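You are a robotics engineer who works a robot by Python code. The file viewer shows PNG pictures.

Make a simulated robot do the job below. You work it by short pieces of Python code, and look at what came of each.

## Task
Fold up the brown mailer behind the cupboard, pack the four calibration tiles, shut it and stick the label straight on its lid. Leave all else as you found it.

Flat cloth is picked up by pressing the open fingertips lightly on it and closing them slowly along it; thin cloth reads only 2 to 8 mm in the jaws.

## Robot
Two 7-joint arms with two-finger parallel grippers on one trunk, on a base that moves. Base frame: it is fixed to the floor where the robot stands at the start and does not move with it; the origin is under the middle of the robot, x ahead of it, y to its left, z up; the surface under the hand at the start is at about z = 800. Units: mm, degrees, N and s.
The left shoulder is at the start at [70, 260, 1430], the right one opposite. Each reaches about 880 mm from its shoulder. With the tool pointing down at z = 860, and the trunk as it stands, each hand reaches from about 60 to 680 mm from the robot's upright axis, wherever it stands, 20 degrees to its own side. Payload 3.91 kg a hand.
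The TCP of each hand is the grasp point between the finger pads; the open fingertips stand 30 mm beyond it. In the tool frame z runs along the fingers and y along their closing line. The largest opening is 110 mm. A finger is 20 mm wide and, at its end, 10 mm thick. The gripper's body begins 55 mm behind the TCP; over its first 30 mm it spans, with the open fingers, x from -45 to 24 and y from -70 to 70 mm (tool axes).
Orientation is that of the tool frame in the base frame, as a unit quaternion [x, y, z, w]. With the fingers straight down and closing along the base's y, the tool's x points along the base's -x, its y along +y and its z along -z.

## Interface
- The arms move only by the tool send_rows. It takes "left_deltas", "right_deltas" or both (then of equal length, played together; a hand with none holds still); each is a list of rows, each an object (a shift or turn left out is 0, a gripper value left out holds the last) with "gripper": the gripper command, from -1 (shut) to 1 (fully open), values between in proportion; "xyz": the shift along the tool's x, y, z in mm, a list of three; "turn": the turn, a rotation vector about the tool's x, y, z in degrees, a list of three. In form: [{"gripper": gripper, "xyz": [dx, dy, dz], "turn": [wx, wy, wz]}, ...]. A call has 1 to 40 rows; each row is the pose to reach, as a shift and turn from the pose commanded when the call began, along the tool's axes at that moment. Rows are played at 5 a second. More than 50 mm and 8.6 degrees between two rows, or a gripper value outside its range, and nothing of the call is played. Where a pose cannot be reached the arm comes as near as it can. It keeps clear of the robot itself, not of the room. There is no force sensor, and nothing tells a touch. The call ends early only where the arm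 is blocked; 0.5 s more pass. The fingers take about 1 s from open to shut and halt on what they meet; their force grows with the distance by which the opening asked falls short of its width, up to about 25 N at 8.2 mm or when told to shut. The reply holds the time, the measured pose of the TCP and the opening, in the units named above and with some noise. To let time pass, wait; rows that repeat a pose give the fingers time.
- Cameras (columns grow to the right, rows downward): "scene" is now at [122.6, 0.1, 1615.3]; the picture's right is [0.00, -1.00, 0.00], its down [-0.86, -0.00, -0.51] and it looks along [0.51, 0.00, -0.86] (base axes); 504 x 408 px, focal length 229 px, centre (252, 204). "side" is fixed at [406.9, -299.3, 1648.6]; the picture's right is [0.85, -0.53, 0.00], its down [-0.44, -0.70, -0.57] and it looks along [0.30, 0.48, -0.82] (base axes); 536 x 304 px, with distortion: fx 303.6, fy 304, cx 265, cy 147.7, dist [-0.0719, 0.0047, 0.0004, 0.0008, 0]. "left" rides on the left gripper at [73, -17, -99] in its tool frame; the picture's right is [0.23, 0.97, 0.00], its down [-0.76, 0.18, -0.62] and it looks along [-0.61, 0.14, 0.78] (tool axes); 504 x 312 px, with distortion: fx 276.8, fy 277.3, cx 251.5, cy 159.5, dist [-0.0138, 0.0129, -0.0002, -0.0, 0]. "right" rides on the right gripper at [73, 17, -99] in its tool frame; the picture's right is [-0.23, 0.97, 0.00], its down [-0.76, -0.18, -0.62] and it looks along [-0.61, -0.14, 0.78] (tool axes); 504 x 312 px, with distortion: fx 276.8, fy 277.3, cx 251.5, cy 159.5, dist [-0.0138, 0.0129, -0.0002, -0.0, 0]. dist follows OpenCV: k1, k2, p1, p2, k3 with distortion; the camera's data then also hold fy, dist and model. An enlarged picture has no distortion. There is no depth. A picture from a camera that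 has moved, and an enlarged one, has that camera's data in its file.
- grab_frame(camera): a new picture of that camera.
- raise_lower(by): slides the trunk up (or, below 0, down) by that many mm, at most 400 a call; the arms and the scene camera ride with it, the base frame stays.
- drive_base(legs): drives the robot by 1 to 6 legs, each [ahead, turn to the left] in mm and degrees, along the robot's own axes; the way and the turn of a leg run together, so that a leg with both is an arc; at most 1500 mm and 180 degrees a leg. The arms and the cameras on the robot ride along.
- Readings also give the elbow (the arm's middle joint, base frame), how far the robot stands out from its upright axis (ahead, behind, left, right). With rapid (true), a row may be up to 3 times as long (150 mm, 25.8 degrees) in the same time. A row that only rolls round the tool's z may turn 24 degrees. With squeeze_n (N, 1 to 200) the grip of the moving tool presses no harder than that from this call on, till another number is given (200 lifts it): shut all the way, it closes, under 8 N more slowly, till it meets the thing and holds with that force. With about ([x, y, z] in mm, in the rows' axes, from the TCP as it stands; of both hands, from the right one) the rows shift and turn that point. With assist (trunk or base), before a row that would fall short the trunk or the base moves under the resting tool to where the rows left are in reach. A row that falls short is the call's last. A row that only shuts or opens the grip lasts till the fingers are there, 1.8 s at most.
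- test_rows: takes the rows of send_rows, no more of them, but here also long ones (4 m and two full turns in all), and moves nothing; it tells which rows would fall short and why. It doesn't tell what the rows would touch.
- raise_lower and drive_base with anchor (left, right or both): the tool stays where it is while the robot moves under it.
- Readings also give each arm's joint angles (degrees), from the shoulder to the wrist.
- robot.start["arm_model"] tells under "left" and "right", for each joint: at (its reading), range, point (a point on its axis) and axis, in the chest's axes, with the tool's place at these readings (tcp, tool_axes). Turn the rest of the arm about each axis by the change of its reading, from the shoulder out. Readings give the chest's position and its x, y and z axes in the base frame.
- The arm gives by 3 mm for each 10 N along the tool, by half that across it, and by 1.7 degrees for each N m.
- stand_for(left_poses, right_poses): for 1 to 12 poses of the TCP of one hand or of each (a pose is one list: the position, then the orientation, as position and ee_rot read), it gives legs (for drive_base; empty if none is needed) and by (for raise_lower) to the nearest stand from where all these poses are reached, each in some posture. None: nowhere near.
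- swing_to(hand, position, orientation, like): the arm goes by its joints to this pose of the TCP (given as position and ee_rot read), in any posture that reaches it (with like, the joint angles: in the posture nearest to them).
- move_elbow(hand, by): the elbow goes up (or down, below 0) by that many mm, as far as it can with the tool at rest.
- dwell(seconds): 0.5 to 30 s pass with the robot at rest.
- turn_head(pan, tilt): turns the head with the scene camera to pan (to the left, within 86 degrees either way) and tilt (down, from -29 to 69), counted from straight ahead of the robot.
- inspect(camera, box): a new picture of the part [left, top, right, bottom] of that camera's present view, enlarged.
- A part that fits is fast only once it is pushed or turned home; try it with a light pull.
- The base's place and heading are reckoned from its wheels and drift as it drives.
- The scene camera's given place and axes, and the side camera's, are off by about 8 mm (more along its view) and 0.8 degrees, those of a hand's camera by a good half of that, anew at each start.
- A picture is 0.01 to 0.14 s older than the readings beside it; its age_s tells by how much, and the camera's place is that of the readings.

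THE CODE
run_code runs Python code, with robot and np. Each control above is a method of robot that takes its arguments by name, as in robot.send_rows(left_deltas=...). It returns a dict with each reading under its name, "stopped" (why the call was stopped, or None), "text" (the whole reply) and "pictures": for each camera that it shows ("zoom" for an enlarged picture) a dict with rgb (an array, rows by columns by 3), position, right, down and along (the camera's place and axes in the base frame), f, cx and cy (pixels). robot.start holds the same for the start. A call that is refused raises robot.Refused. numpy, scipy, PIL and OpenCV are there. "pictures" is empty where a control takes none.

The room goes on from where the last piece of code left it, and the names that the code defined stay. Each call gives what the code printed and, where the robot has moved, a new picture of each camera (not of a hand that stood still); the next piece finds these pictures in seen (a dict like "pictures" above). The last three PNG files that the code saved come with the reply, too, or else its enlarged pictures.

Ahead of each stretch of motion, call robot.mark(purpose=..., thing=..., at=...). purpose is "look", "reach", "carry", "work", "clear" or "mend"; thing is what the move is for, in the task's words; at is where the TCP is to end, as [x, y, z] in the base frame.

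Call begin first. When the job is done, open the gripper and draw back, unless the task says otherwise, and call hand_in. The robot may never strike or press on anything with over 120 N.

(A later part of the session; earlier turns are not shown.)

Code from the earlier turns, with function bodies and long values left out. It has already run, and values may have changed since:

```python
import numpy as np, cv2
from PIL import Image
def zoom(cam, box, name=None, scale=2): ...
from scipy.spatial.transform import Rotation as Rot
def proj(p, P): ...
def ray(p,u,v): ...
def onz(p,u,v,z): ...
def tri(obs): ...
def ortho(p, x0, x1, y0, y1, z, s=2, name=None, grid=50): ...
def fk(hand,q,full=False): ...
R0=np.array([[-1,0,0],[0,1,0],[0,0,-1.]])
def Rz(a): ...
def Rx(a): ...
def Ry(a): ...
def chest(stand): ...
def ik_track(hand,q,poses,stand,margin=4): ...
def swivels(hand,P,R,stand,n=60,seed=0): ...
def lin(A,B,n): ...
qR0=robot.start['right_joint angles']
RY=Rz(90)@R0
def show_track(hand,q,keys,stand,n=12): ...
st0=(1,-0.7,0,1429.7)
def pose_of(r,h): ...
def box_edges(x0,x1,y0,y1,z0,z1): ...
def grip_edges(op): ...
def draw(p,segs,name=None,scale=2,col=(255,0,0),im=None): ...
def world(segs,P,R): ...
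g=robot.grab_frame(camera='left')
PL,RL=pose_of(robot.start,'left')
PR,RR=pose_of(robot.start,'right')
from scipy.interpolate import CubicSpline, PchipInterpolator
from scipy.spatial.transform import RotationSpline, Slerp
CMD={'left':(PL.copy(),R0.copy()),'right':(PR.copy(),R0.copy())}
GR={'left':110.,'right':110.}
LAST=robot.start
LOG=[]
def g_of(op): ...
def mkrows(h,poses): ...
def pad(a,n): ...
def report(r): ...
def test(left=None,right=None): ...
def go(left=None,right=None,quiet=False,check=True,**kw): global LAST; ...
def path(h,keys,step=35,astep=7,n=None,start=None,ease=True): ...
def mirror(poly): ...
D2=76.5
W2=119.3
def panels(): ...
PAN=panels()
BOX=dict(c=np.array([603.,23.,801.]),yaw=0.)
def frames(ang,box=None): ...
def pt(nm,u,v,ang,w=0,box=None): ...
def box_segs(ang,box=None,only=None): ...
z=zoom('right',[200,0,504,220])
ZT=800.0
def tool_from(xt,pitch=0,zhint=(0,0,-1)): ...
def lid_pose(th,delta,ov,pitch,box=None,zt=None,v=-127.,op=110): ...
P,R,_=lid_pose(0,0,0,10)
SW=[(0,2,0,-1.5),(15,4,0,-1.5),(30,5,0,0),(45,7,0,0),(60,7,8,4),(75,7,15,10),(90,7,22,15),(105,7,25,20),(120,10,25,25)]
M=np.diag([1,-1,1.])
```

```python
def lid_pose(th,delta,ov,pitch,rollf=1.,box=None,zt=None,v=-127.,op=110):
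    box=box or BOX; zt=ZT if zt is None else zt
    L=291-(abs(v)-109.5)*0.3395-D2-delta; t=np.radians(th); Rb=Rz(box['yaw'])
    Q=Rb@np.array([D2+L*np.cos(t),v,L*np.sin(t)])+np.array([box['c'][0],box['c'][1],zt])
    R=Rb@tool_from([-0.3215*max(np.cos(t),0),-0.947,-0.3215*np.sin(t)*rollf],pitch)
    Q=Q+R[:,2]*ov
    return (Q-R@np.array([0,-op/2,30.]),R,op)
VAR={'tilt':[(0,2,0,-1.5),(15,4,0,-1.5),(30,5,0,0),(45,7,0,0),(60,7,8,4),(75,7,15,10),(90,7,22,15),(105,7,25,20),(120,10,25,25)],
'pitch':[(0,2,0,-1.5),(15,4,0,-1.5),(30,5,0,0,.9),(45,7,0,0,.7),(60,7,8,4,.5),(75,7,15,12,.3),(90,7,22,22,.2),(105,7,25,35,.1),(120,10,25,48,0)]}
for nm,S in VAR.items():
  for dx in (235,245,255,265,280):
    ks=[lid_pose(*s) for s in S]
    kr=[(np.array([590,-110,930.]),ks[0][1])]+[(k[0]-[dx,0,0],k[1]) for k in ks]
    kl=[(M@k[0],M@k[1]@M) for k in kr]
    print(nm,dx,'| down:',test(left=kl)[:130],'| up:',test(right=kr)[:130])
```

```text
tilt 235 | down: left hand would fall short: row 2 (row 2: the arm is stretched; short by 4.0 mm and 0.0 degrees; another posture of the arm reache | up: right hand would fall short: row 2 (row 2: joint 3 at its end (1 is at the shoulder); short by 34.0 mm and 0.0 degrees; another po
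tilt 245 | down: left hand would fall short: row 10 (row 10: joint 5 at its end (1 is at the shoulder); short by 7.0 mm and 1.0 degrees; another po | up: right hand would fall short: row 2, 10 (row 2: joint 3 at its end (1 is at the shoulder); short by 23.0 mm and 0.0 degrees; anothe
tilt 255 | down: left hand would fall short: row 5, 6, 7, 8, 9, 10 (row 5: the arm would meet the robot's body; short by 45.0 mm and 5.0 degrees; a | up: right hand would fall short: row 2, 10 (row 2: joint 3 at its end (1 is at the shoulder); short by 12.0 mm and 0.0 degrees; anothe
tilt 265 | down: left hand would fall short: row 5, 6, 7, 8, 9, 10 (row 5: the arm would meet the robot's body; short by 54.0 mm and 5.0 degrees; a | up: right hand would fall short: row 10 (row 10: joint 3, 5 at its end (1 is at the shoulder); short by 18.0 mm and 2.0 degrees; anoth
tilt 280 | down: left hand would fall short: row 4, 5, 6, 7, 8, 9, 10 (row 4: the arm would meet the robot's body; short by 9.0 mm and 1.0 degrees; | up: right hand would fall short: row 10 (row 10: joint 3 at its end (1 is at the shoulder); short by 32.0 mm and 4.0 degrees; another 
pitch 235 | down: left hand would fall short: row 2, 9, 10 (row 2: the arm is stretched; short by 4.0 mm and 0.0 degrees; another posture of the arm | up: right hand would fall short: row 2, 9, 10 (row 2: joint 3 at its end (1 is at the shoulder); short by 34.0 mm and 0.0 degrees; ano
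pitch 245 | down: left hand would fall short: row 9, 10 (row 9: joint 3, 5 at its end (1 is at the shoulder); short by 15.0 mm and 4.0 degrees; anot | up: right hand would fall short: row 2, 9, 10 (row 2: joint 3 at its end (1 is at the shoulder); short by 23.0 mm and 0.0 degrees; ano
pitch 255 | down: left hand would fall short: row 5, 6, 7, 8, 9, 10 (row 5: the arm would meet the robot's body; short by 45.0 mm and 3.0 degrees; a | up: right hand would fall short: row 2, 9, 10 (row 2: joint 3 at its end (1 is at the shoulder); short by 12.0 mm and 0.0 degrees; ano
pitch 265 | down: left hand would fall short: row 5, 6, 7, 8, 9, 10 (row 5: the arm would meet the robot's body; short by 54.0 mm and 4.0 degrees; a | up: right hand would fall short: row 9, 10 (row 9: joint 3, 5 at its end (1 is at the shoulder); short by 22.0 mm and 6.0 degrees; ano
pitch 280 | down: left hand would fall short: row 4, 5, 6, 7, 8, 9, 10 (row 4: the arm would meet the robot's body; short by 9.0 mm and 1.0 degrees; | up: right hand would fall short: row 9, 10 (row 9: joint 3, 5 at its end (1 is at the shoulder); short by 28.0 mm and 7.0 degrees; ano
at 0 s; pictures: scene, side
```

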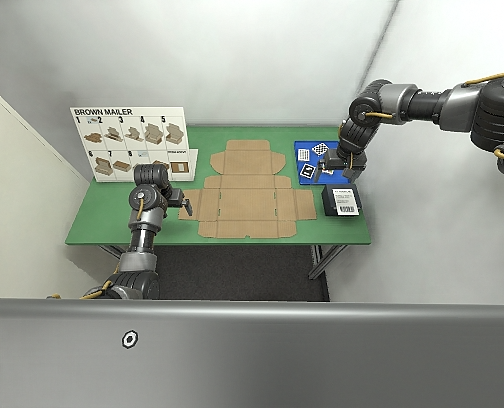

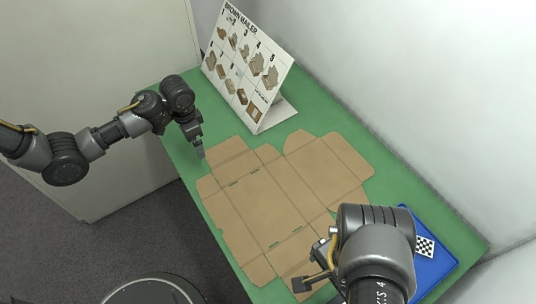

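```python
def to_robot(ks,st):
    x,y,hd=st; Rm=Rz(-hd)
    return [(Rm@(np.array(k[0],float)-[x,y,0])+[1,-0.7,0],Rm@k[1]) for k in ks]
def vtest(h,ks,st):
    k=to_robot(ks,st)
    if h=='right': k=[(M@a,M@b@M) for a,b in k]
    t=test(left=k)
    return 'ok' if 'every row' in t else t.replace('left hand would fall short: ','').split(';')[0][:70]+' '+t.split(';')[1][:30]
def arc(d,hd):
    if hd==0: return (d,0,0)
    a=np.radians(hd); return (d*np.sin(a)/a,d*(1-np.cos(a))/a,hd)
SEQ={}
k=[lid_pose(*s) for s in VAR['tilt']]; SEQ['lid tilt']=('right',[(k[0][0]+[-100,0,90],k[0][1])]+k)
k=[lid_pose(*s) for s in VAR['pitch']]; SEQ['lid pitch']=('right',[(k[0][0]+[-100,0,90],k[0][1])]+k)
SEQ['hold40']=('left',[([590,75,880],Ry(-40)@R0),([590,75,830],Ry(-40)@R0),([610,85,832],R0)])
SEQ['front']=('right',[([508,-65,920],RY),([508,-65,830],RY),([560,-65,895],RY),([620,-65,880],RY)])
SEQ['earsR']=('right',[([515,-205,900],R0),([515,-205,855],R0),([585,-150,855],R0),([693,-215,855],R0),([622,-150,855],R0)])
SEQ['sideR']=('right',[([603,-197,880],R0),([603,-197,830],R0),([603,-150,940],Ry(-10)@R0),([590,-60,975],Ry(-15)@R0),([590,-160,990],Ry(-15)@R0),([603,-85,905],R0),([603,-92,855],R0)])
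SEQ['earsL']=('left',[([515,250,900],R0),([515,250,855],R0),([585,196,855],R0),([693,255,855],R0),([622,196,855],R0)])
SEQ['sideL']=('left',[([603,243,880],R0),([603,243,830],R0),([603,196,940],Ry(-10)@R0),([590,106,975],Ry(-15)@R0),([590,206,990],Ry(-15)@R0),([603,131,905],R0),([603,138,855],R0)])
SEQ['tile']=('right',[([800,-300,930],R0),([880,-325,838],Rz(-45)@R0),([800,-200,950],R0),([600,60,930],R0),([600,60,836],R0)])
for d,hd in [(245,0),(225,6),(235,6),(210,10),(225,10),(240,10),(200,15),(215,15)]:
    st=arc(d,hd); print(d,hd,np.round(st))
    for nm,(h,ks) in SEQ.items():
        v=vtest(h,ks,st)
        if v!='ok': print('    ',nm,v)
```

```text
245 0 [245   0   0]
     lid tilt row 1 (row 1: the arm would meet the robot's body  short by 156.0 mm and 56.0 de
     lid pitch row 1, 9, 10 (row 1: the arm would meet the robot's body  short by 156.0 mm and 56.0 de
     front row 1, 2, 3, 4 (row 1: the arm would meet the robot's body  short by 299.0 mm and 82.0 de
     earsL row 1 (row 1: the arm would meet the robot's body  short by 177.0 mm and 0.0 deg
     tile row 2, 4, 5 (row 2: the arm is stretched  short by 6.0 mm and 2.0 degre
225 6 [225.  12.   6.]
     lid tilt row 1, 5 (row 1: the arm would meet the robot's body  short by 102.0 mm and 49.0 de
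     lid pitch row 1, 5 (row 1: the arm would meet the robot's body  short by 102.0 mm and 49.0 de
     front row 1, 2, 3, 4 (row 1: the arm would meet the robot's body  short by 265.0 mm and 75.0 de
     earsR row 1 (row 1: the arm would meet the robot's body  short by 156.0 mm and 4.0 deg
     earsL row 1 (row 1: the arm would meet the robot's body  short by 126.0 mm and 3.0 deg
     tile row 2 (row 2: the arm is stretched  short by 3.0 mm and 1.0 degre
235 6 [235.  12.   6.]
     lid tilt row 1, 2, 5 (row 1: the arm would meet the robot's body  short by 103.0 mm and 49.0 de
     lid pitch row 1, 2, 5 (row 1: the arm would meet the robot's body  short by 103.0 mm and 49.0 de
     front row 1, 2, 3, 4 (row 1: the arm would meet the robot's body  short by 273.0 mm and 75.0 de
     earsR row 1 (row 1: the arm would meet the robot's body  short by 170.0 mm and 4.0 deg
     earsL row 1 (row 1: the arm would meet the robot's body  short by 141.0 mm and 4.0 deg
210 10 [209.  18.  10.]
     lid tilt row 1, 5, 10 (row 1: the arm would meet the robot's body  short by 69.0 mm and 46.0 deg
     lid pitch row 1, 5 (row 1: the arm would meet the robot's body  short by 69.0 mm and 46.0 deg
     front row 1, 2, 3, 4 (row 1: the arm would meet the robot's body  short by 246.0 mm and 72.0 de
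     earsR row 1 (row 1: the arm would meet the robot's body  short by 158.0 mm and 6.0 deg
     tile row 2 (row 2: the arm is stretched  short by 4.0 mm and 1.0 degre
225 10 [224.  20.  10.]
     lid tilt row 1, 2, 5, 10 (row 1: the arm would meet the robot's body  short by 78.0 mm and 50.0 deg
     lid pitch row 1, 2, 5 (row 1: the arm would meet the robot's body  short by 78.0 mm and 50.0 deg
     front row 1, 2, 3, 4 (row 1: the arm would meet the robot's body  short by 258.0 mm and 72.0 de
     earsR row 1 (row 1: the arm would meet the robot's body  short by 175.0 mm and 7.0 deg
240 10 [239.  21.  10.]
     lid tilt row 1, 2, 4, 10 (row 1: the arm would meet the robot's body  short by 82.0 mm and 50.0 deg
     lid pitch row 1, 2, 4 (row 1: the arm would meet the robot's body  short by 82.0 mm and 50.0 deg
     front row 1, 2, 3, 4 (row 1: the arm would meet the robot's body  short by 270.0 mm and 72.0 de
     earsR row 1 (row 1: the arm would meet the robot's body  short by 195.0 mm and 7.0 deg
     earsL row 1 (row 1: the arm would meet the robot's body  short by 133.0 mm and 6.0 deg
     tile row 4 (row 4: the arm would meet the robot's body  short by 257.0 mm and 0.0 deg
200 15 [198.  26.  15.]
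     lid tilt row 1, 2, 5, 10 (row 1: the arm would meet the robot's body  short by 33.0 mm and 43.0 deg
     lid pitch row 1, 2, 5 (row 1: the arm would meet the robot's body  short by 33.0 mm and 43.0 deg
     hold40 row 3 (row 3: the arm would meet the robot's body  short by 2.0 mm and 4.0 degre
     front row 1, 2, 3, 4 (row 1: the arm would meet the robot's body  short by 231.0 mm and 66.0 de
     earsR row 1, 2 (row 1: the arm would meet the robot's body  short by 184.0 mm and 11.0 de
     sideL row 6, 7 (row 6: the arm would meet the robot's body  short by 10.0 mm and 1.0 degr
215 15 [213.  28.  15.]
     lid tilt row 1, 2, 4, 10 (row 1: the arm would meet the robot's body  short by 43.0 mm and 45.0 deg
     lid pitch row 1, 2, 4 (row 1: the arm would meet the robot's body  short by 43.0 mm and 45.0 deg
     hold40 row 3 (row 3: the arm would meet the robot's body  short by 2.0 mm and 4.0 degre
     front row 1, 2, 3, 4 (row 1: the arm would meet the robot's body  short by 252.0 mm and 69.0 de
     earsR row 1, 2 (row 1: the arm would meet the robot's body  short by 194.0 mm and 11.0 de
     tile row 3, 4 (row 3: the arm would meet the robot's body  short by 5.0 mm and 1.0 degre
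at 0 s; pictures: scene, side
```

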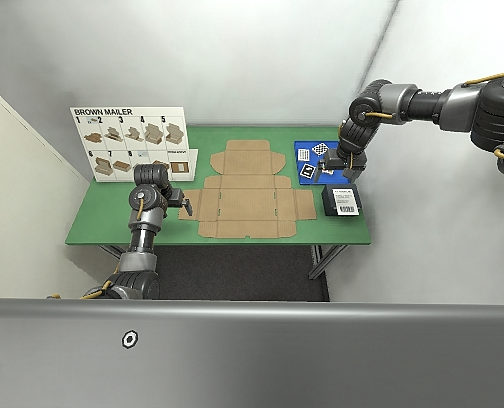

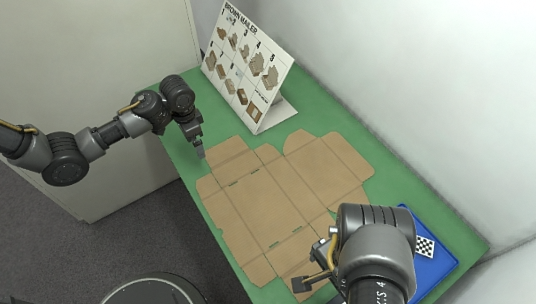

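```python
def T(ks,h='left',step=30):
    p=path(h,ks,step=step,ease=False)
    if len(p)>40: p=path(h,ks,n=40,ease=False) 
    if len(p)>40: p=[p[int(i)] for i in np.linspace(0,len(p)-1,40)]
    t=test(**{h:p})
    if 'every row' in t: return 'ok'
    import re
    i=int(re.search(r'row (\d+)',t).group(1)); return '%d rows; first bad at %s: %s'%(len(p),p[i-1][0].round(0),t.replace('left hand would fall short: ','')[:150])
for tg in ([270,250,900],[270,286,910],[330,250,900],[400,250,900],[270,150,900],[350,100,900],[350,100,832],[350,0,832],[450,60,832]):
    print(tg,T([(np.array(tg,float),R0)]))
RYL=Rz(-90)@R0
for tg in ([263,65,920],[263,65,830],[330,65,830],[390,65,830],[450,65,830],[390,130,830],[263,130,830]):
    print('yaw',tg,T([(np.array(tg,float),RYL)]))
```

```text
[270, 250, 900] 9 rows; first bad at [429. 274. 907.]: row 3, 4, 5, 6, 7, 8, 9 (row 3: the arm would meet the robot's body; short by 8.0 mm and 0.0 degrees; another posture of the arm reaches the last pose
[270, 286, 910] 8 rows; first bad at [449. 286. 910.]: row 2, 3, 4, 5, 6, 7, 8 (row 2: the arm would meet the robot's body; short by 10.0 mm and 0.0 degrees; another posture of the arm reaches the last pos
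[330, 250, 900] 7 rows; first bad at [407. 265. 904.]: row 4, 5, 6, 7 (row 4: the arm would meet the robot's body; short by 16.0 mm and 0.0 degrees; another posture of the arm reaches the last pose; with a
[400, 250, 900] ok
[270, 150, 900] ok
[350, 100, 900] ok
[350, 100, 832] ok
[350, 0, 832] ok
[450, 60, 832] ok
yaw [263, 65, 920] 13 rows; first bad at [471. 252. 912.]: row 2, 3, 4, 5, 6, 7, 8, 9, 10, 11, 12, 13 (row 2: the arm would meet the robot's body; short by 17.0 mm and 5.0 degrees; another posture of the arm r
yaw [263, 65, 830] ok
yaw [330, 65, 830] ok
yaw [390, 65, 830] ok
yaw [450, 65, 830] ok
yaw [390, 130, 830] ok
yaw [263, 130, 830] ok
at 0 s; pictures: scene, side
```

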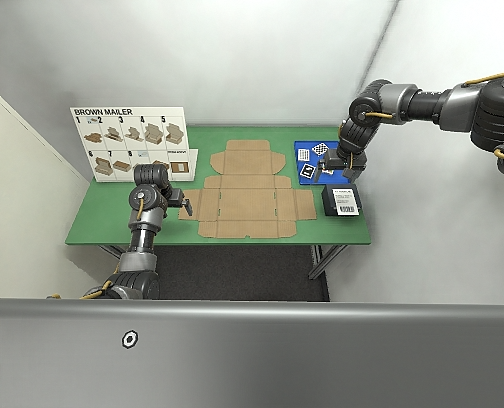

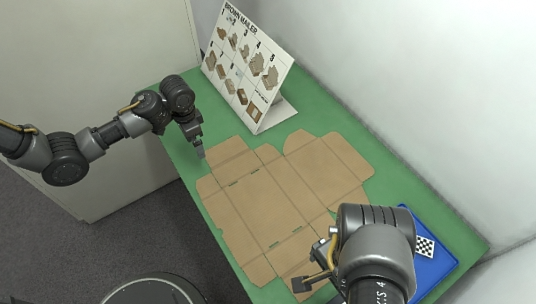

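```python
import re
def vtest(h,ks,st,pre=True):
    k=to_robot(ks,st)
    if h=='right': k=[(M@a,M@b@M) for a,b in k]
    k=[(np.array([508,286,850.]),R0)]+k
    t=test(left=k)
    if 'every row' in t: return 'ok'
    return t.replace('left hand would fall short: ','').split(';')[0][:70]+' '+t.split(';')[1][:30]
def Pp(p,yaw=0,roll=0): return Ry(-p)@Rx(roll)@Rz(yaw)@R0
SEQ={}
S=[(0,2,0,-1.5),(15,3,0,4),(30,3.5,0,11),(45,3.5,0,17),(60,3.5,2,20,.8),(75,4,8,22,.7),(90,4,15,25,.6),(105,4,20,32,.6),(120,6,22,40,.6)]
k=[lid_pose(*s) for s in S]; SEQ['lid']=('right',[(k[0][0]+[-100,0,40],k[0][1])]+k)
SEQ['hold']=('left',[([592,75,880],Pp(25)),([592,75,830],Pp(25)),([610,85,832],Pp(10))])
SEQ['front']=('right',[([508,-65,850],RY),([508,-65,830],RY),([560,-65,895],Pp(5,90)),([620,-65,880],Pp(5,90))])
SEQ['earsR']=('right',[([505,-205,900],Pp(15)),([505,-205,855],Pp(10)),([580,-150,855],Pp(10)),([690,-215,855],Pp(10)),([620,-150,855],Pp(10))])
SEQ['sideR']=('right',[([603,-197,860],R0),([603,-197,830],R0),([600,-150,940],Pp(15)),([590,-60,975],Pp(20)),([590,-160,1000],Pp(25)),([600,-85,905],Pp(10)),([603,-92,855],R0)])
SEQ['earsL']=('left',[([505,250,900],Pp(15)),([505,250,855],Pp(10)),([580,196,855],Pp(10)),([690,255,855],Pp(10)),([620,196,855],Pp(10))])
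SEQ['sideL']=('left',[([603,243,860],R0),([603,243,830],R0),([600,196,940],Pp(15)),([590,106,975],Pp(20)),([590,206,1000],Pp(25)),([600,131,905],Pp(10)),([603,138,855],R0)])
SEQ['tile']=('right',[([800,-300,900],Pp(10)),([880,-325,838],Rz(-45)@R0),([800,-200,930],Pp(10)),([600,60,930],Pp(15)),([600,60,836],R0)])
for d,hd in [(245,0),(255,0),(225,6),(235,6),(215,10),(225,10),(200,15)]:
    st=arc(d,hd); print(d,hd,np.round(st))
    for nm,(h,ks) in SEQ.items():
        v=vtest(h,ks,st)
        if v!='ok': print('    ',nm,v)
```

```text
245 0 [245   0   0]
     tile row 3, 6 (row 3: the arm is stretched  short by 6.0 mm and 2.0 degre
255 0 [255   0   0]
     tile row 6 (row 6: the arm would meet the robot's body  short by 30.0 mm and 5.0 degr
225 6 [225.  12.   6.]
     tile row 3 (row 3: the arm is stretched  short by 3.0 mm and 1.0 degre
235 6 [235.  12.   6.]
215 10 [214.  19.  10.]
     lid row 10, 11 (row 10: joint 3, 5 at its end (1 is at the shoulder)  short by 19.0 mm and 3.0 degr
225 10 [224.  20.  10.]
     lid row 10, 11 (row 10: joint 3, 5 at its end (1 is at the shoulder)  short by 25.0 mm and 3.0 degr
200 15 [198.  26.  15.]
     lid row 10, 11 (row 10: joint 5 at its end (1 is at the shoulder)  short by 23.0 mm and 3.0 degr
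     sideL row 8 (row 8: the arm would meet the robot's body  short by 12.0 mm and 2.0 degr
at 0 s; pictures: scene, side
```

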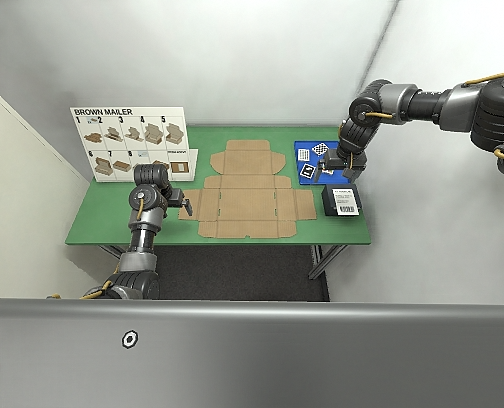

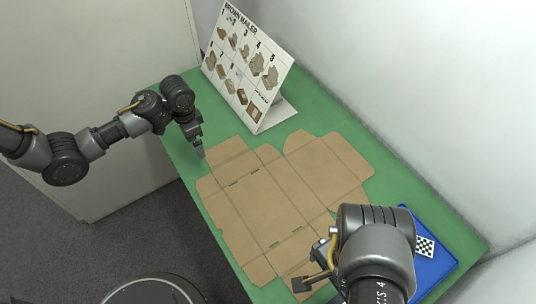

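```python
tgt=(np.array([500,-65,865.]),RY)
qg=ik_track('right',[20,-8,-20,75,0,-92,-60],[tgt],st0)[-1][0]; print(qg.round(1))
c,_r=chest(st0); lo=[]
for t in np.linspace(0,1,11):
    q=np.array(qR0)*(1-t)+qg*t; tcp,Rt,pts,_=fk('right',q,True)
    print(round(t,1),(tcp+c).round(0),'elbow',(pts[3]+c).round(0)); lo.append((tcp+c)[2])
assert min(lo)>860
robot.mark(purpose='reach',thing='brown mailer, front wall',at=tgt[0].tolist())
r=robot.swing_to(hand='right',position=tgt[0].tolist(),orientation=Rot.from_matrix(tgt[1]).as_quat().tolist(),like=qg.tolist())
CMD['right']=tgt; LAST=r; report(r); print(r['text'])
```

```text
[ 19.   -8.2 -22.6  69.3  -2.9 -89.9 -63. ]
0.0 [ 585. -271. 1021.] elbow [ 421. -403. 1392.]
0.1 [ 607. -185. 1003.] elbow [ 423. -380. 1354.]
0.2 [ 622. -106.  998.] elbow [ 420. -357. 1316.]
0.3 [ 634.  -42. 1003.] elbow [ 411. -334. 1279.]
0.4 [ 643.    2. 1011.] elbow [ 397. -313. 1243.]
0.5 [ 651.   23. 1016.] elbow [ 378. -291. 1208.]
0.6 [ 652.   24. 1010.] elbow [ 353. -271. 1177.]
0.7 [643.   9. 989.] elbow [ 325. -251. 1148.]
0.8 [617. -17. 954.] elbow [ 293. -231. 1123.]
0.9 [569. -43. 910.] elbow [ 257. -213. 1103.]
1.0 [500. -65. 865.] elbow [ 219. -195. 1087.]
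left at [508.7 286.2 909.9] off cmd [ 0.1  0.2 -0.1] rot off [0. 0. 0.] open 109.9 q [  15.    1.    3.   86.    1. -101.   -4.] elbow [ 200.  265. 1074.]
right at [500.2 -64.5 863.1] off cmd [ 0.2  0.5 -1.9] rot off [-0.2 -0.2 -0.2] open 109.9 q [ 19.  -8. -22.  69.  -6. -90. -60.] elbow [ 219. -197. 1087.]
t 4.3 stopped None chest [0.8, -0.3, 1429.5]
t: 4.3
left_position: [508.7, 286.2, 909.9]
left_ee_rot: [0.0, 1.0, 0.0, 0.0]
left_opening: 109.9
left_joint angles: [15.4, 1.0, 3.1, 85.5, 0.7, -100.9, -3.9]
left_elbow: [200.4, 265.4, 1073.7]
right_position: [500.2, -64.5, 863.1]
right_ee_rot: [-0.706, 0.708, -0.002, 0.0]
right_opening: 109.9
right_joint angles: [19.1, -8.0, -22.2, 69.1, -6.5, -89.7, -59.8]
right_elbow: [218.7, -196.8, 1087.4]
trunk travel left (down, up): [-940.0, 0.0]
robot x, y, heading: [-2.7, -0.6, -0.1]
stands out: [570.0, 284.0, 357.0, 324.0]
chest position: [0.8, -0.3, 1429.5]
chest axes: [[1.0, 0.0, -0.0001], [0.0, 1.0, -0.0003], [0.0001, 0.0003, 1.0]]
head pan, tilt: [0.2, 59.6]
at 4 s; pictures: scene, right, side
```

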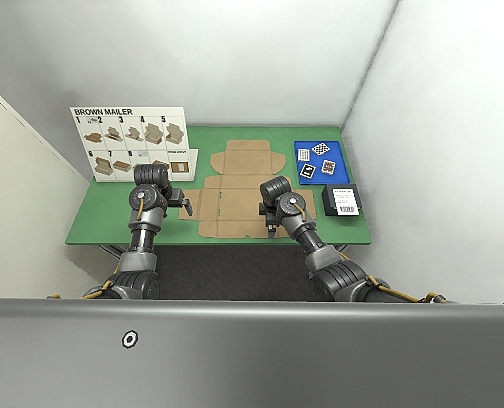

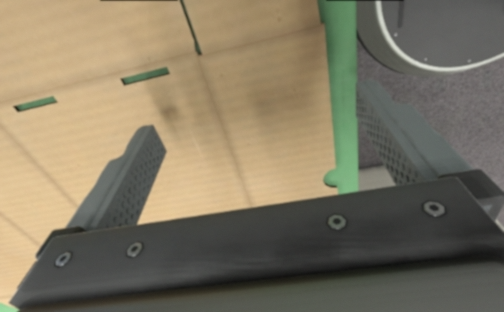

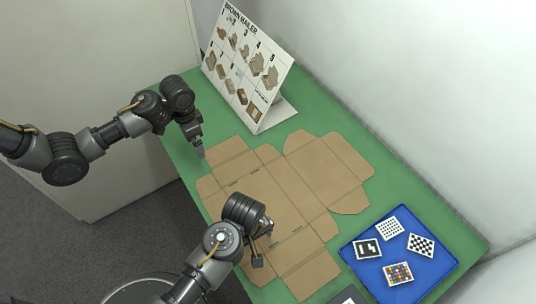

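```python
V0=dict(tray=zoom('scene',[290,135,355,190],'a.png'),disp=zoom('scene',[312,178,372,226],'b.png'),traySide=zoom('side',[335,200,465,300]),dispSide=zoom('side',[305,265,385,304]),
        card=zoom('scene',[160,152,196,182]),right=zoom('right',[0,0,504,312]),poseR=pose_of(LAST,'right'),
        fingR_scene=zoom('scene',[255,200,305,245]),fingR_side=zoom('side',[225,205,295,275]),blank=zoom('scene',[170,130,330,250]),blankSide=zoom('side',[185,115,385,300]))
draw(V0['right'],box_segs({})+world(grip_edges(110),*V0['poseR']),'c.png')
hoverL=(np.array([600,90,865.]),Pp(12))
robot.mark(purpose='reach',thing='brown mailer, base (to hold it down)',at=hoverL[0].tolist())
r=go(left=path('left',[hoverL]))
```

```text
left at [601.4  89.7 866. ] off cmd [ 1.4 -0.3  1. ] rot off [-0.2  0.2  0.1] open 109.9 q [ 29.  -9. -20.  53.   9. -72.  13.] elbow [ 274.  190. 1119.]
right at [499.4 -65.1 864.2] off cmd [-0.6 -0.1 -0.8] rot off [-0.1 -0.2 -0.2] open 109.9 q [ 19.  -8. -22.  69.  -6. -90. -60.] elbow [ 219. -197. 1087.]
t 6.3 stopped None chest [1.2, -1.2, 1429.5]
at 6 s; pictures: scene, left, side, a.png, b.png, c.png
```

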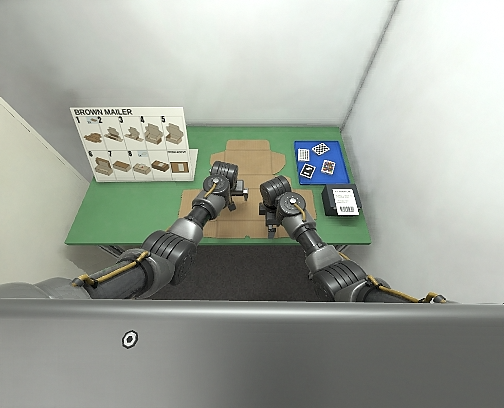

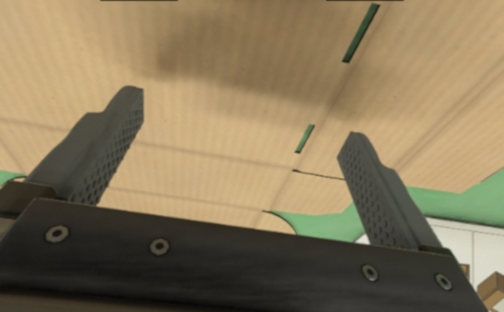

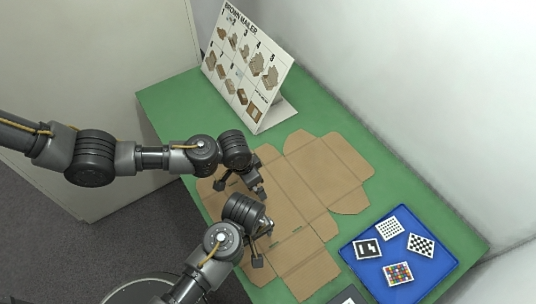

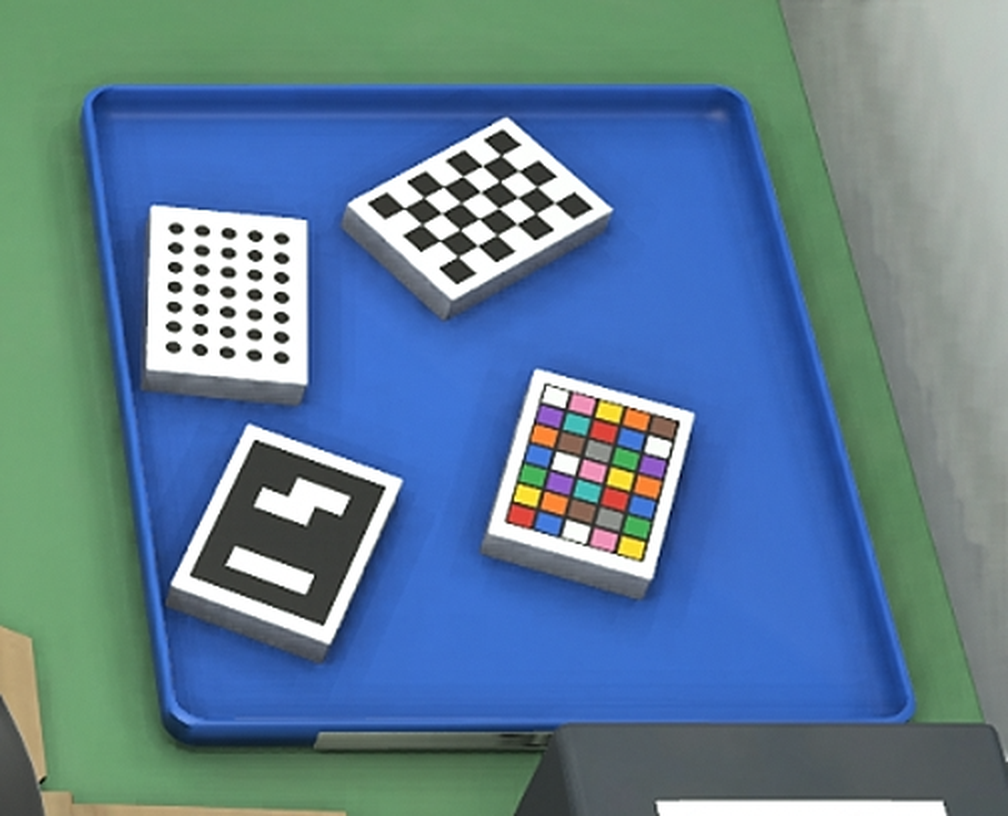

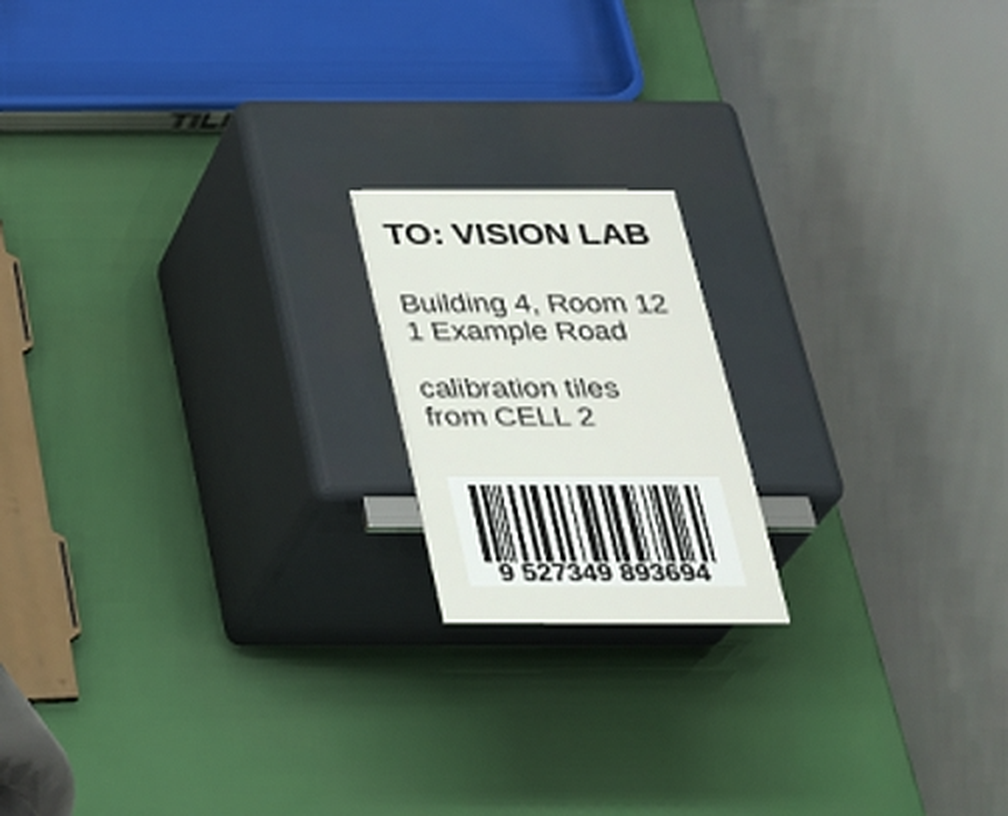

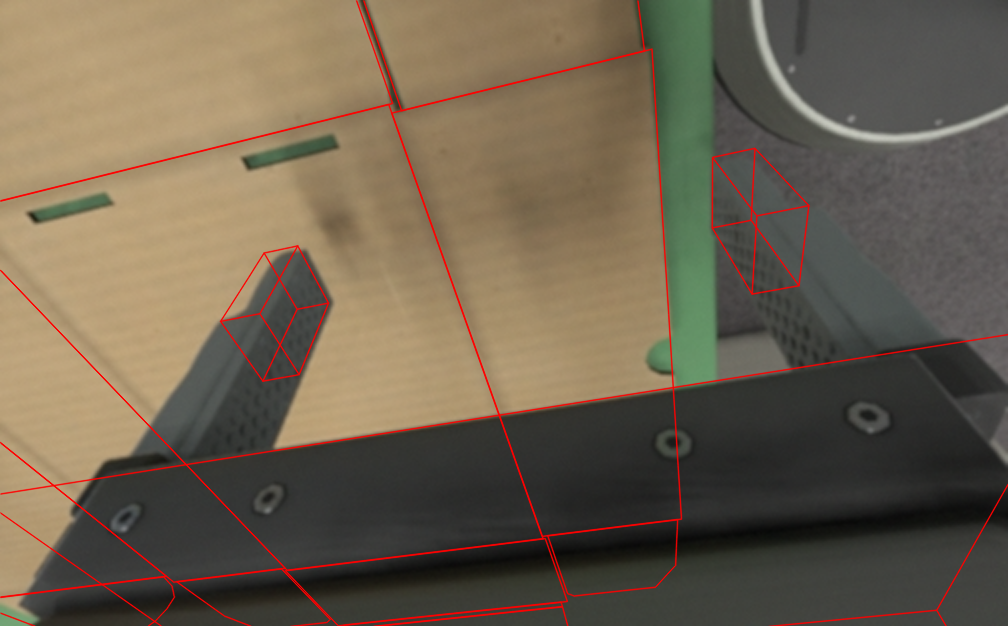

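```python
def at(Q,R,local,op=None): return (np.array(Q,float)-R@np.array(local,float),R,op)
V0['left2']=zoom('left',[0,0,504,312]); V0['poseL2']=pose_of(LAST,'left'); V0['card2']=zoom('scene',[65,100,205,190])
holdL=(np.array([614,84,831.5]),Pp(12))
Rf=Pp(1.5,90)
k=at([446.5,-62,799.5],Rf,[0,55,30])
robot.mark(purpose='reach',thing='brown mailer, front wall edge',at=k[0].tolist())
r=go(left=path('left',[holdL],n=5),right=path('right',[k],n=5))
P,R=pose_of(r,'right'); print('near tip',P+R@[0,55,30],'far tip',P+R@[0,-55,30])
P,R=pose_of(r,'left'); print('left tips',P+R@[10,55,30],P+R@[10,-55,30])
z=zoom('right',[300,40,460,200],'a.png')
```

```text
left at [614.4  83.1 834.5] off cmd [ 0.4 -0.9  3. ] rot off [-0.4  0.1  0.1] open 109.8 q [ 35. -12. -17.  36.   7. -61.  15.] elbow [ 304.  176. 1145.]
right at [500.8 -61.  832. ] off cmd [0.1 1.  1.1] rot off [-0.2 -0.  -0.2] open 109.9 q [ 20.  -8. -25.  62.  -6. -82. -58.] elbow [ 228. -197. 1087.]
t 7.6 stopped None chest [0.5, -0.8, 1429.6]
near tip [446.62555513 -60.8988517  800.53383894] far tip [556.58490805 -61.35893267 803.48833219]
left tips [610.74479058 137.90007014 802.74166634] [610.89492282  27.90226827 803.42066851]
at 8 s; pictures: scene, right, left, side, a.png
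```

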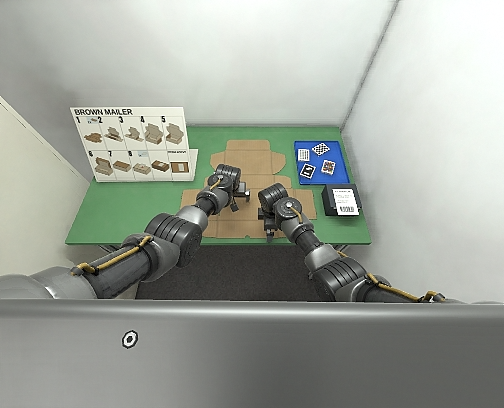

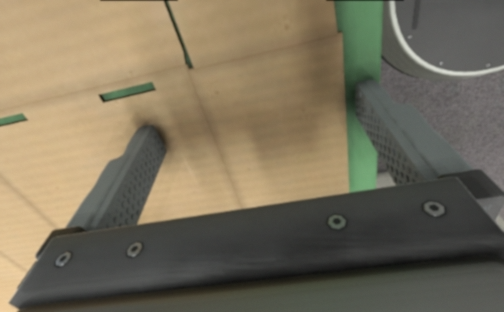

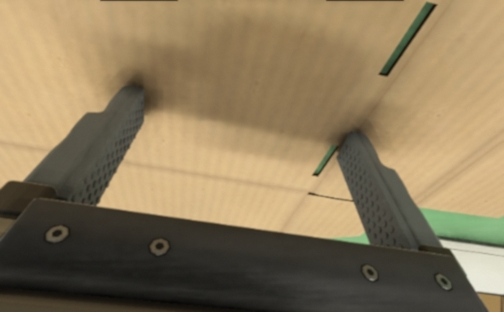

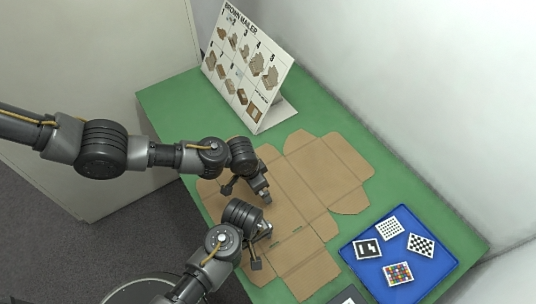

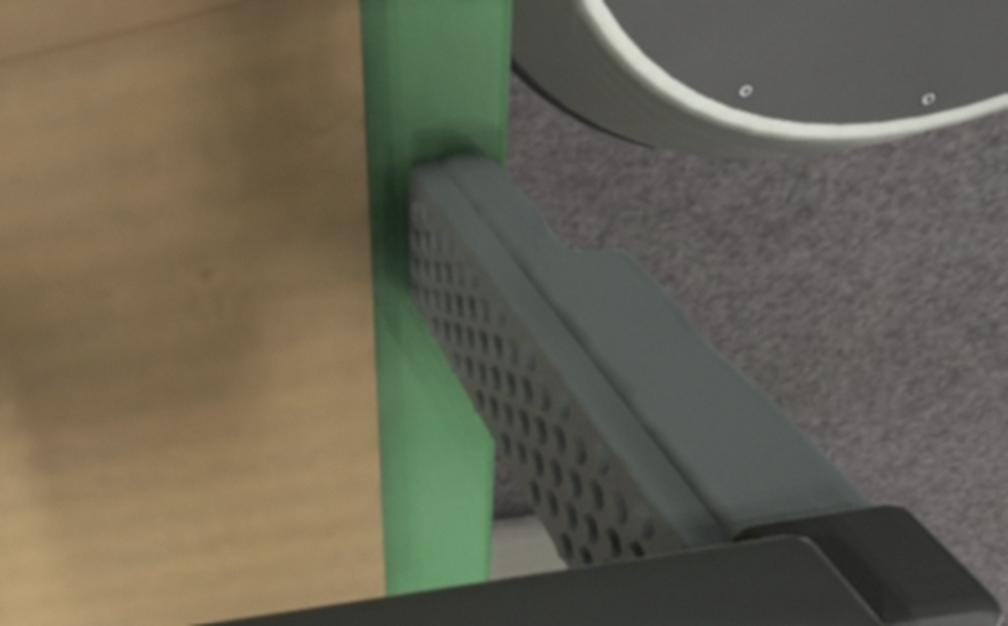

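```python
ZT=801.0
BOX['c']=np.array([602.8,23.,802.])
xc=BOX['c'][0]-D2; Lw=74.5
def front_pose(th,delta,ov,pitch=1.5,y=-62.,dz=0):
    t=np.radians(th); r=Lw-delta
    return at([xc-r*np.cos(t),y,ZT+r*np.sin(t)-ov+dz],Pp(pitch,90),[0,55,30],110)
rows=[front_pose(0,-1,0,dz=-1.3),front_pose(0,2,0,dz=-1.3),front_pose(0,2.3,0,dz=-1.0)]
for th,d,ov in [(8,2.3,0.5),(18,2.2,0),(28,2.2,0),(39,2.2,0),(50,2,1),(61,2,5),(72,2,10),(83,2,14),(93,17,0),(101,18,0),(106,18,0)]:
    rows.append(front_pose(th,d,ov))
print(np.round([k[0] for k in rows],1))
robot.mark(purpose='work',thing='brown mailer, fold the front wall up',at=rows[-1][0].tolist())
r=go(right=rows)
z=zoom('scene',[200,170,320,250],'a.png'); z2=zoom('side',[190,150,330,300],'b.png')
```

```text
[[505.  -62.  831.1]
 [508.  -62.  831.1]
 [508.3 -62.  831.4]
 [509.  -62.  842. ]
 [511.7 -62.  854.8]
 [516.7 -62.  866.4]
 [524.3 -62.  877.9]
 [533.9 -62.  887. ]
 [545.3 -62.  890.8]
 [558.1 -62.  891.4]
 [571.7 -62.  890.4]
 [583.5 -62.  889.9]
 [591.3 -62.  887.9]
 [596.1 -62.  886.7]]
left at [614.1  83.5 835.1] off cmd [ 0.1 -0.5  3.6] rot off [-0.1  0.2  0.1] open 109.9 q [ 35. -12. -18.  36.   7. -61.  15.] elbow [ 308.  177. 1142.]
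right at [596.2 -61.7 887.8] off cmd [0.1 0.3 1.1] rot off [-0.2  0.  -0.2] open 109.9 q [ 36. -11. -18.  44.  -8. -81. -61.] elbow [ 313. -177. 1150.]
t 10.7 stopped None chest [0.7, -0.7, 1429.5]
at 11 s; pictures: scene, right, side, a.png, b.png
```

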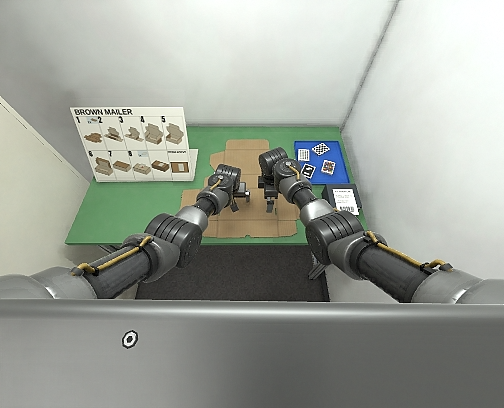

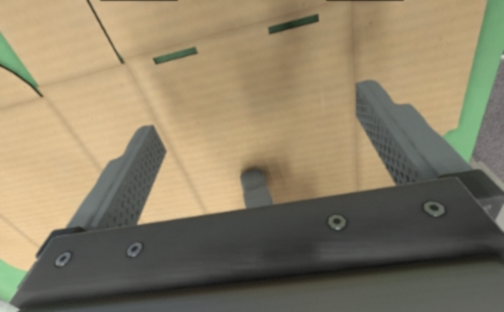

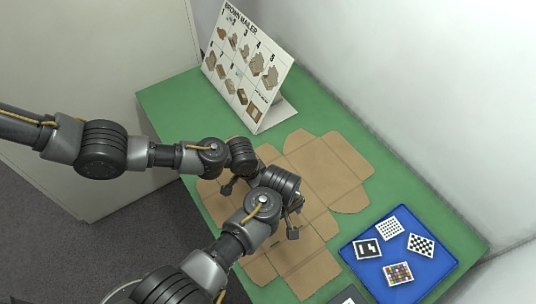

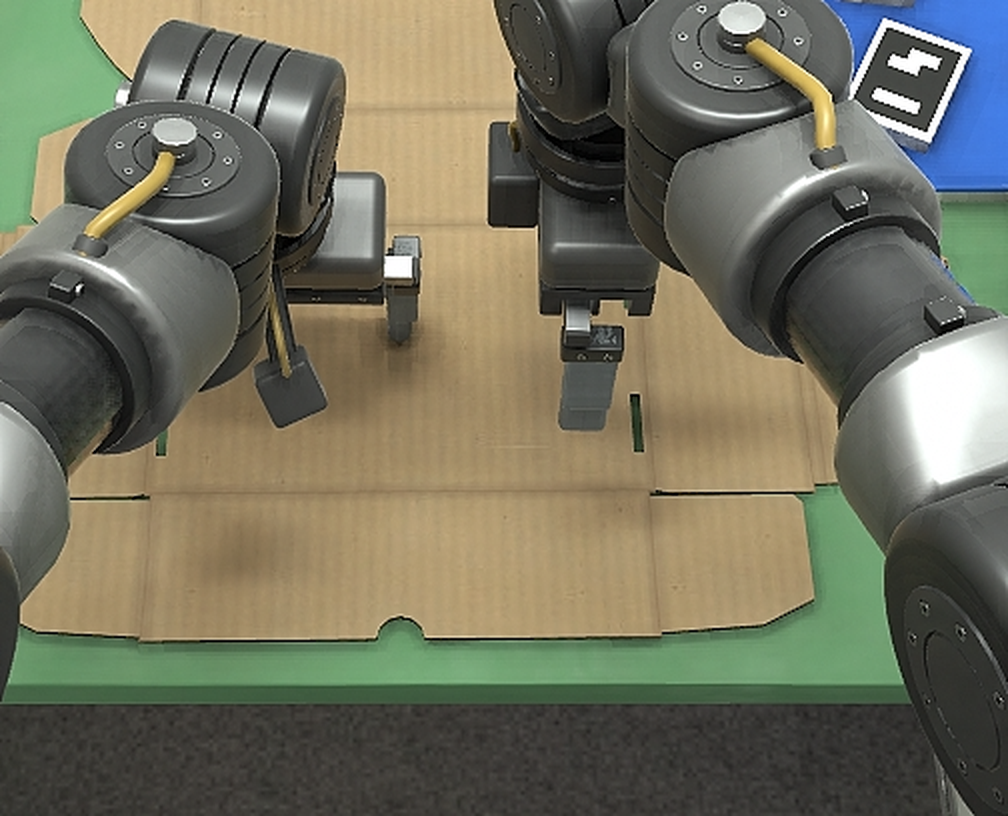

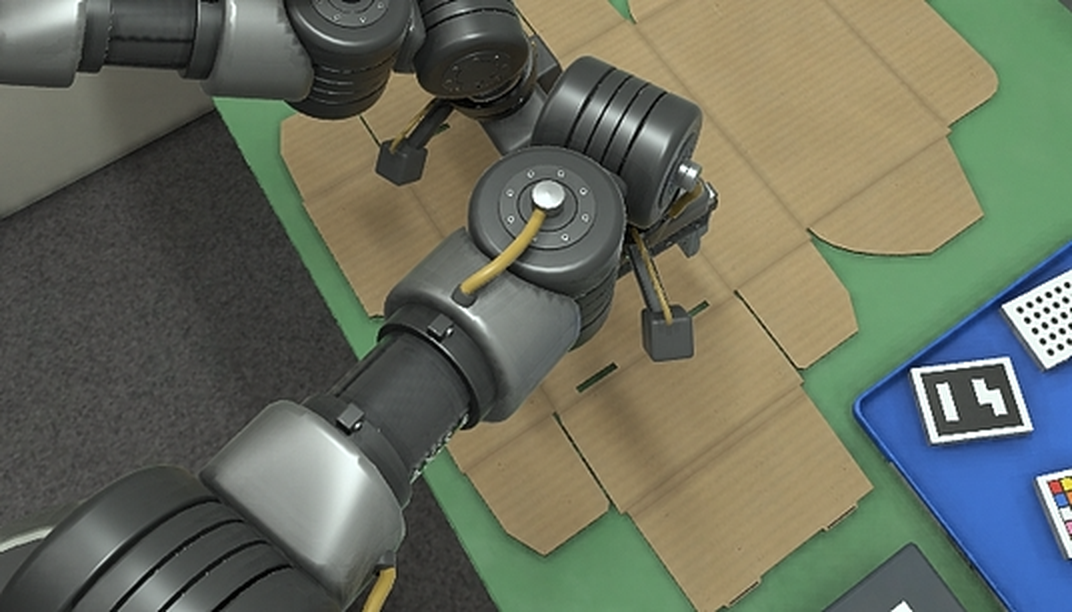

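```python
zs=zoom('scene',[170,130,330,250]); 
i1=ortho(V0['blank'],430,980,-270,310,802,2,grid=0); i2=ortho(zs,430,980,-270,310,802,2,grid=0)
g1=cv2.cvtColor(i1,cv2.COLOR_RGB2GRAY); g2=cv2.cvtColor(i2,cv2.COLOR_RGB2GRAY)
Image.fromarray(np.dstack([g1,g2,g2])).save('a.png')
zr=zoom('right',[140,0,340,90],'b.png')
zr2=zoom('right',[0,0,504,312]); draw(zr2,box_segs({}),'c.png')
```

```text
at 11 s; pictures: a.png, b.png, c.png
```

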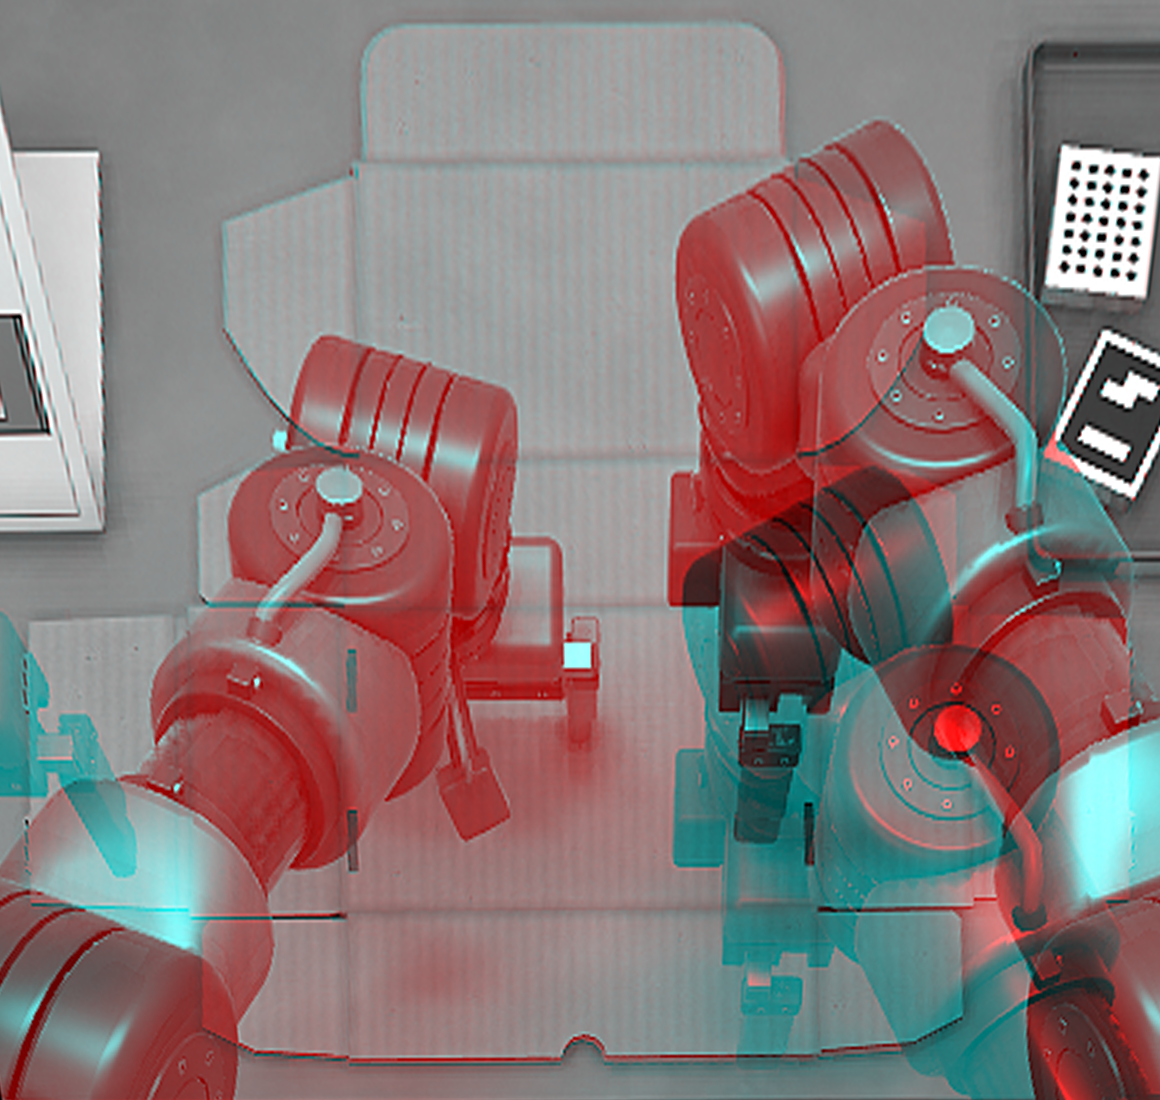

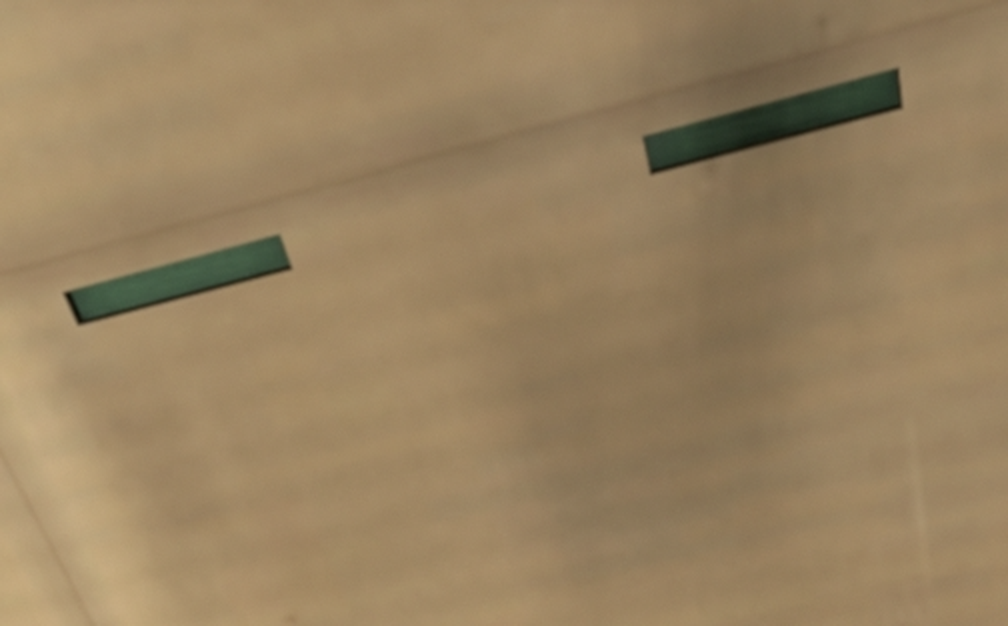

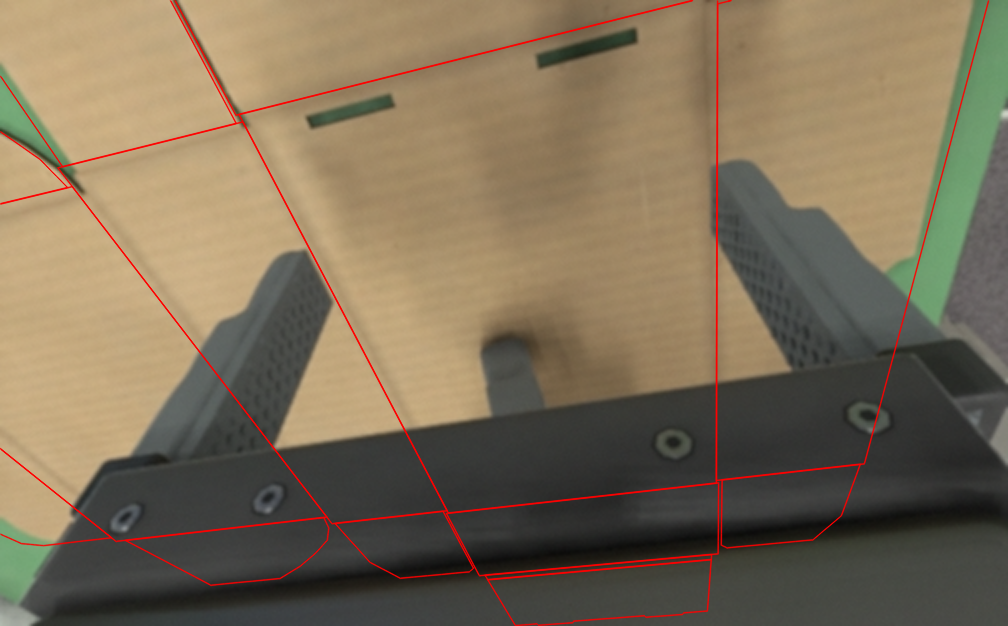

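```python
def shift_at(pa,pb,x,y,h=22,z=802,s=4):
    A=ortho(pa,x-h,x+h,y-h,y+h,z,s,grid=0).astype(np.float32); B=ortho(pb,x-h,x+h,y-h,y+h,z,s,grid=0).astype(np.float32)
    A=A[...,0]/A.sum(2); B=B[...,0]/B.sum(2)
    A=((A-A.mean())/A.std()).astype(np.float32); B=((B-B.mean())/B.std()).astype(np.float32)
    W=np.eye(2,3,dtype=np.float32)
    try: cc,W=cv2.findTransformECC(A,B,W,cv2.MOTION_TRANSLATION,(3,100,1e-5),None,5)
    except Exception as e: return None
    return np.round([-W[1,2]/s,-W[0,2]/s,cc],2)
for nm,x,y in [('notch',455,19),('fearL',462,200),('fearR',462,-160),('tuckL',958,115),('tuckR',958,-75),('flapL',868,190),('tile',850,-235),('card',725,265)]:
    print(nm,'scene',shift_at(V0['blank'],zs,x,y,h=18))
zd=zoom('side',[185,115,385,300])
for nm,x,y in [('fearL',466,200),('fearR',468,-160),('tuckL',958,120),('tuckR',960,-70),('flapR',872,-145),('inR',672,-250),('bearR',740,-158)]:
    print(nm,'side',shift_at(V0['blankSide'],zd,x,y,h=18))
# board thickness from the slot's far end in the right hand view
P1=onz(zr,66/2,294/2,803); 
for t in (1,1.5,2,2.5,3): print(t,proj(zr,P1-[0,0,t])*2)
Image.fromarray(cv2.resize(zr['rgb'][135:175,20:80],None,fx=14,fy=14,interpolation=cv2.INTER_CUBIC)).save('a.png')
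zl=zoom('left',[90,60,190,130],'b.png'); zl=zoom('left',[300,100,400,170],'c.png')
```

```text
code26:3: RuntimeWarning: invalid value encountered in divide
  A=A[...,0]/A.sum(2); B=B[...,0]/B.sum(2)
notch scene None
fearL scene None
fearR scene None
tuckL scene [1.36 3.01 1.  ]
tuckR scene [2.88 3.07 1.  ]
flapL scene [0.74 2.36 1.  ]
tile scene None
card scene [0.02 0.06 1.  ]
fearL side [-0.09 -1.23  0.98]
fearR side [ 3.88 -0.92  1.  ]
tuckL side [1.28 3.2  1.  ]
tuckR side [2.82 3.15 1.  ]
flapR side [3.41 2.33 1.  ]
inR side [4.61 0.69 1.  ]
bearR side [3.65 1.19 1.  ]
1 [[ 68.33020012 291.36085215]]
1.5 [[ 69.48232191 290.08596893]]
2 [[ 70.62953665 288.81651562]]
2.5 [[ 71.77187562 287.5524576 ]]
3 [[ 72.90936984 286.29376056]]
at 11 s; pictures: a.png, b.png, c.png
```

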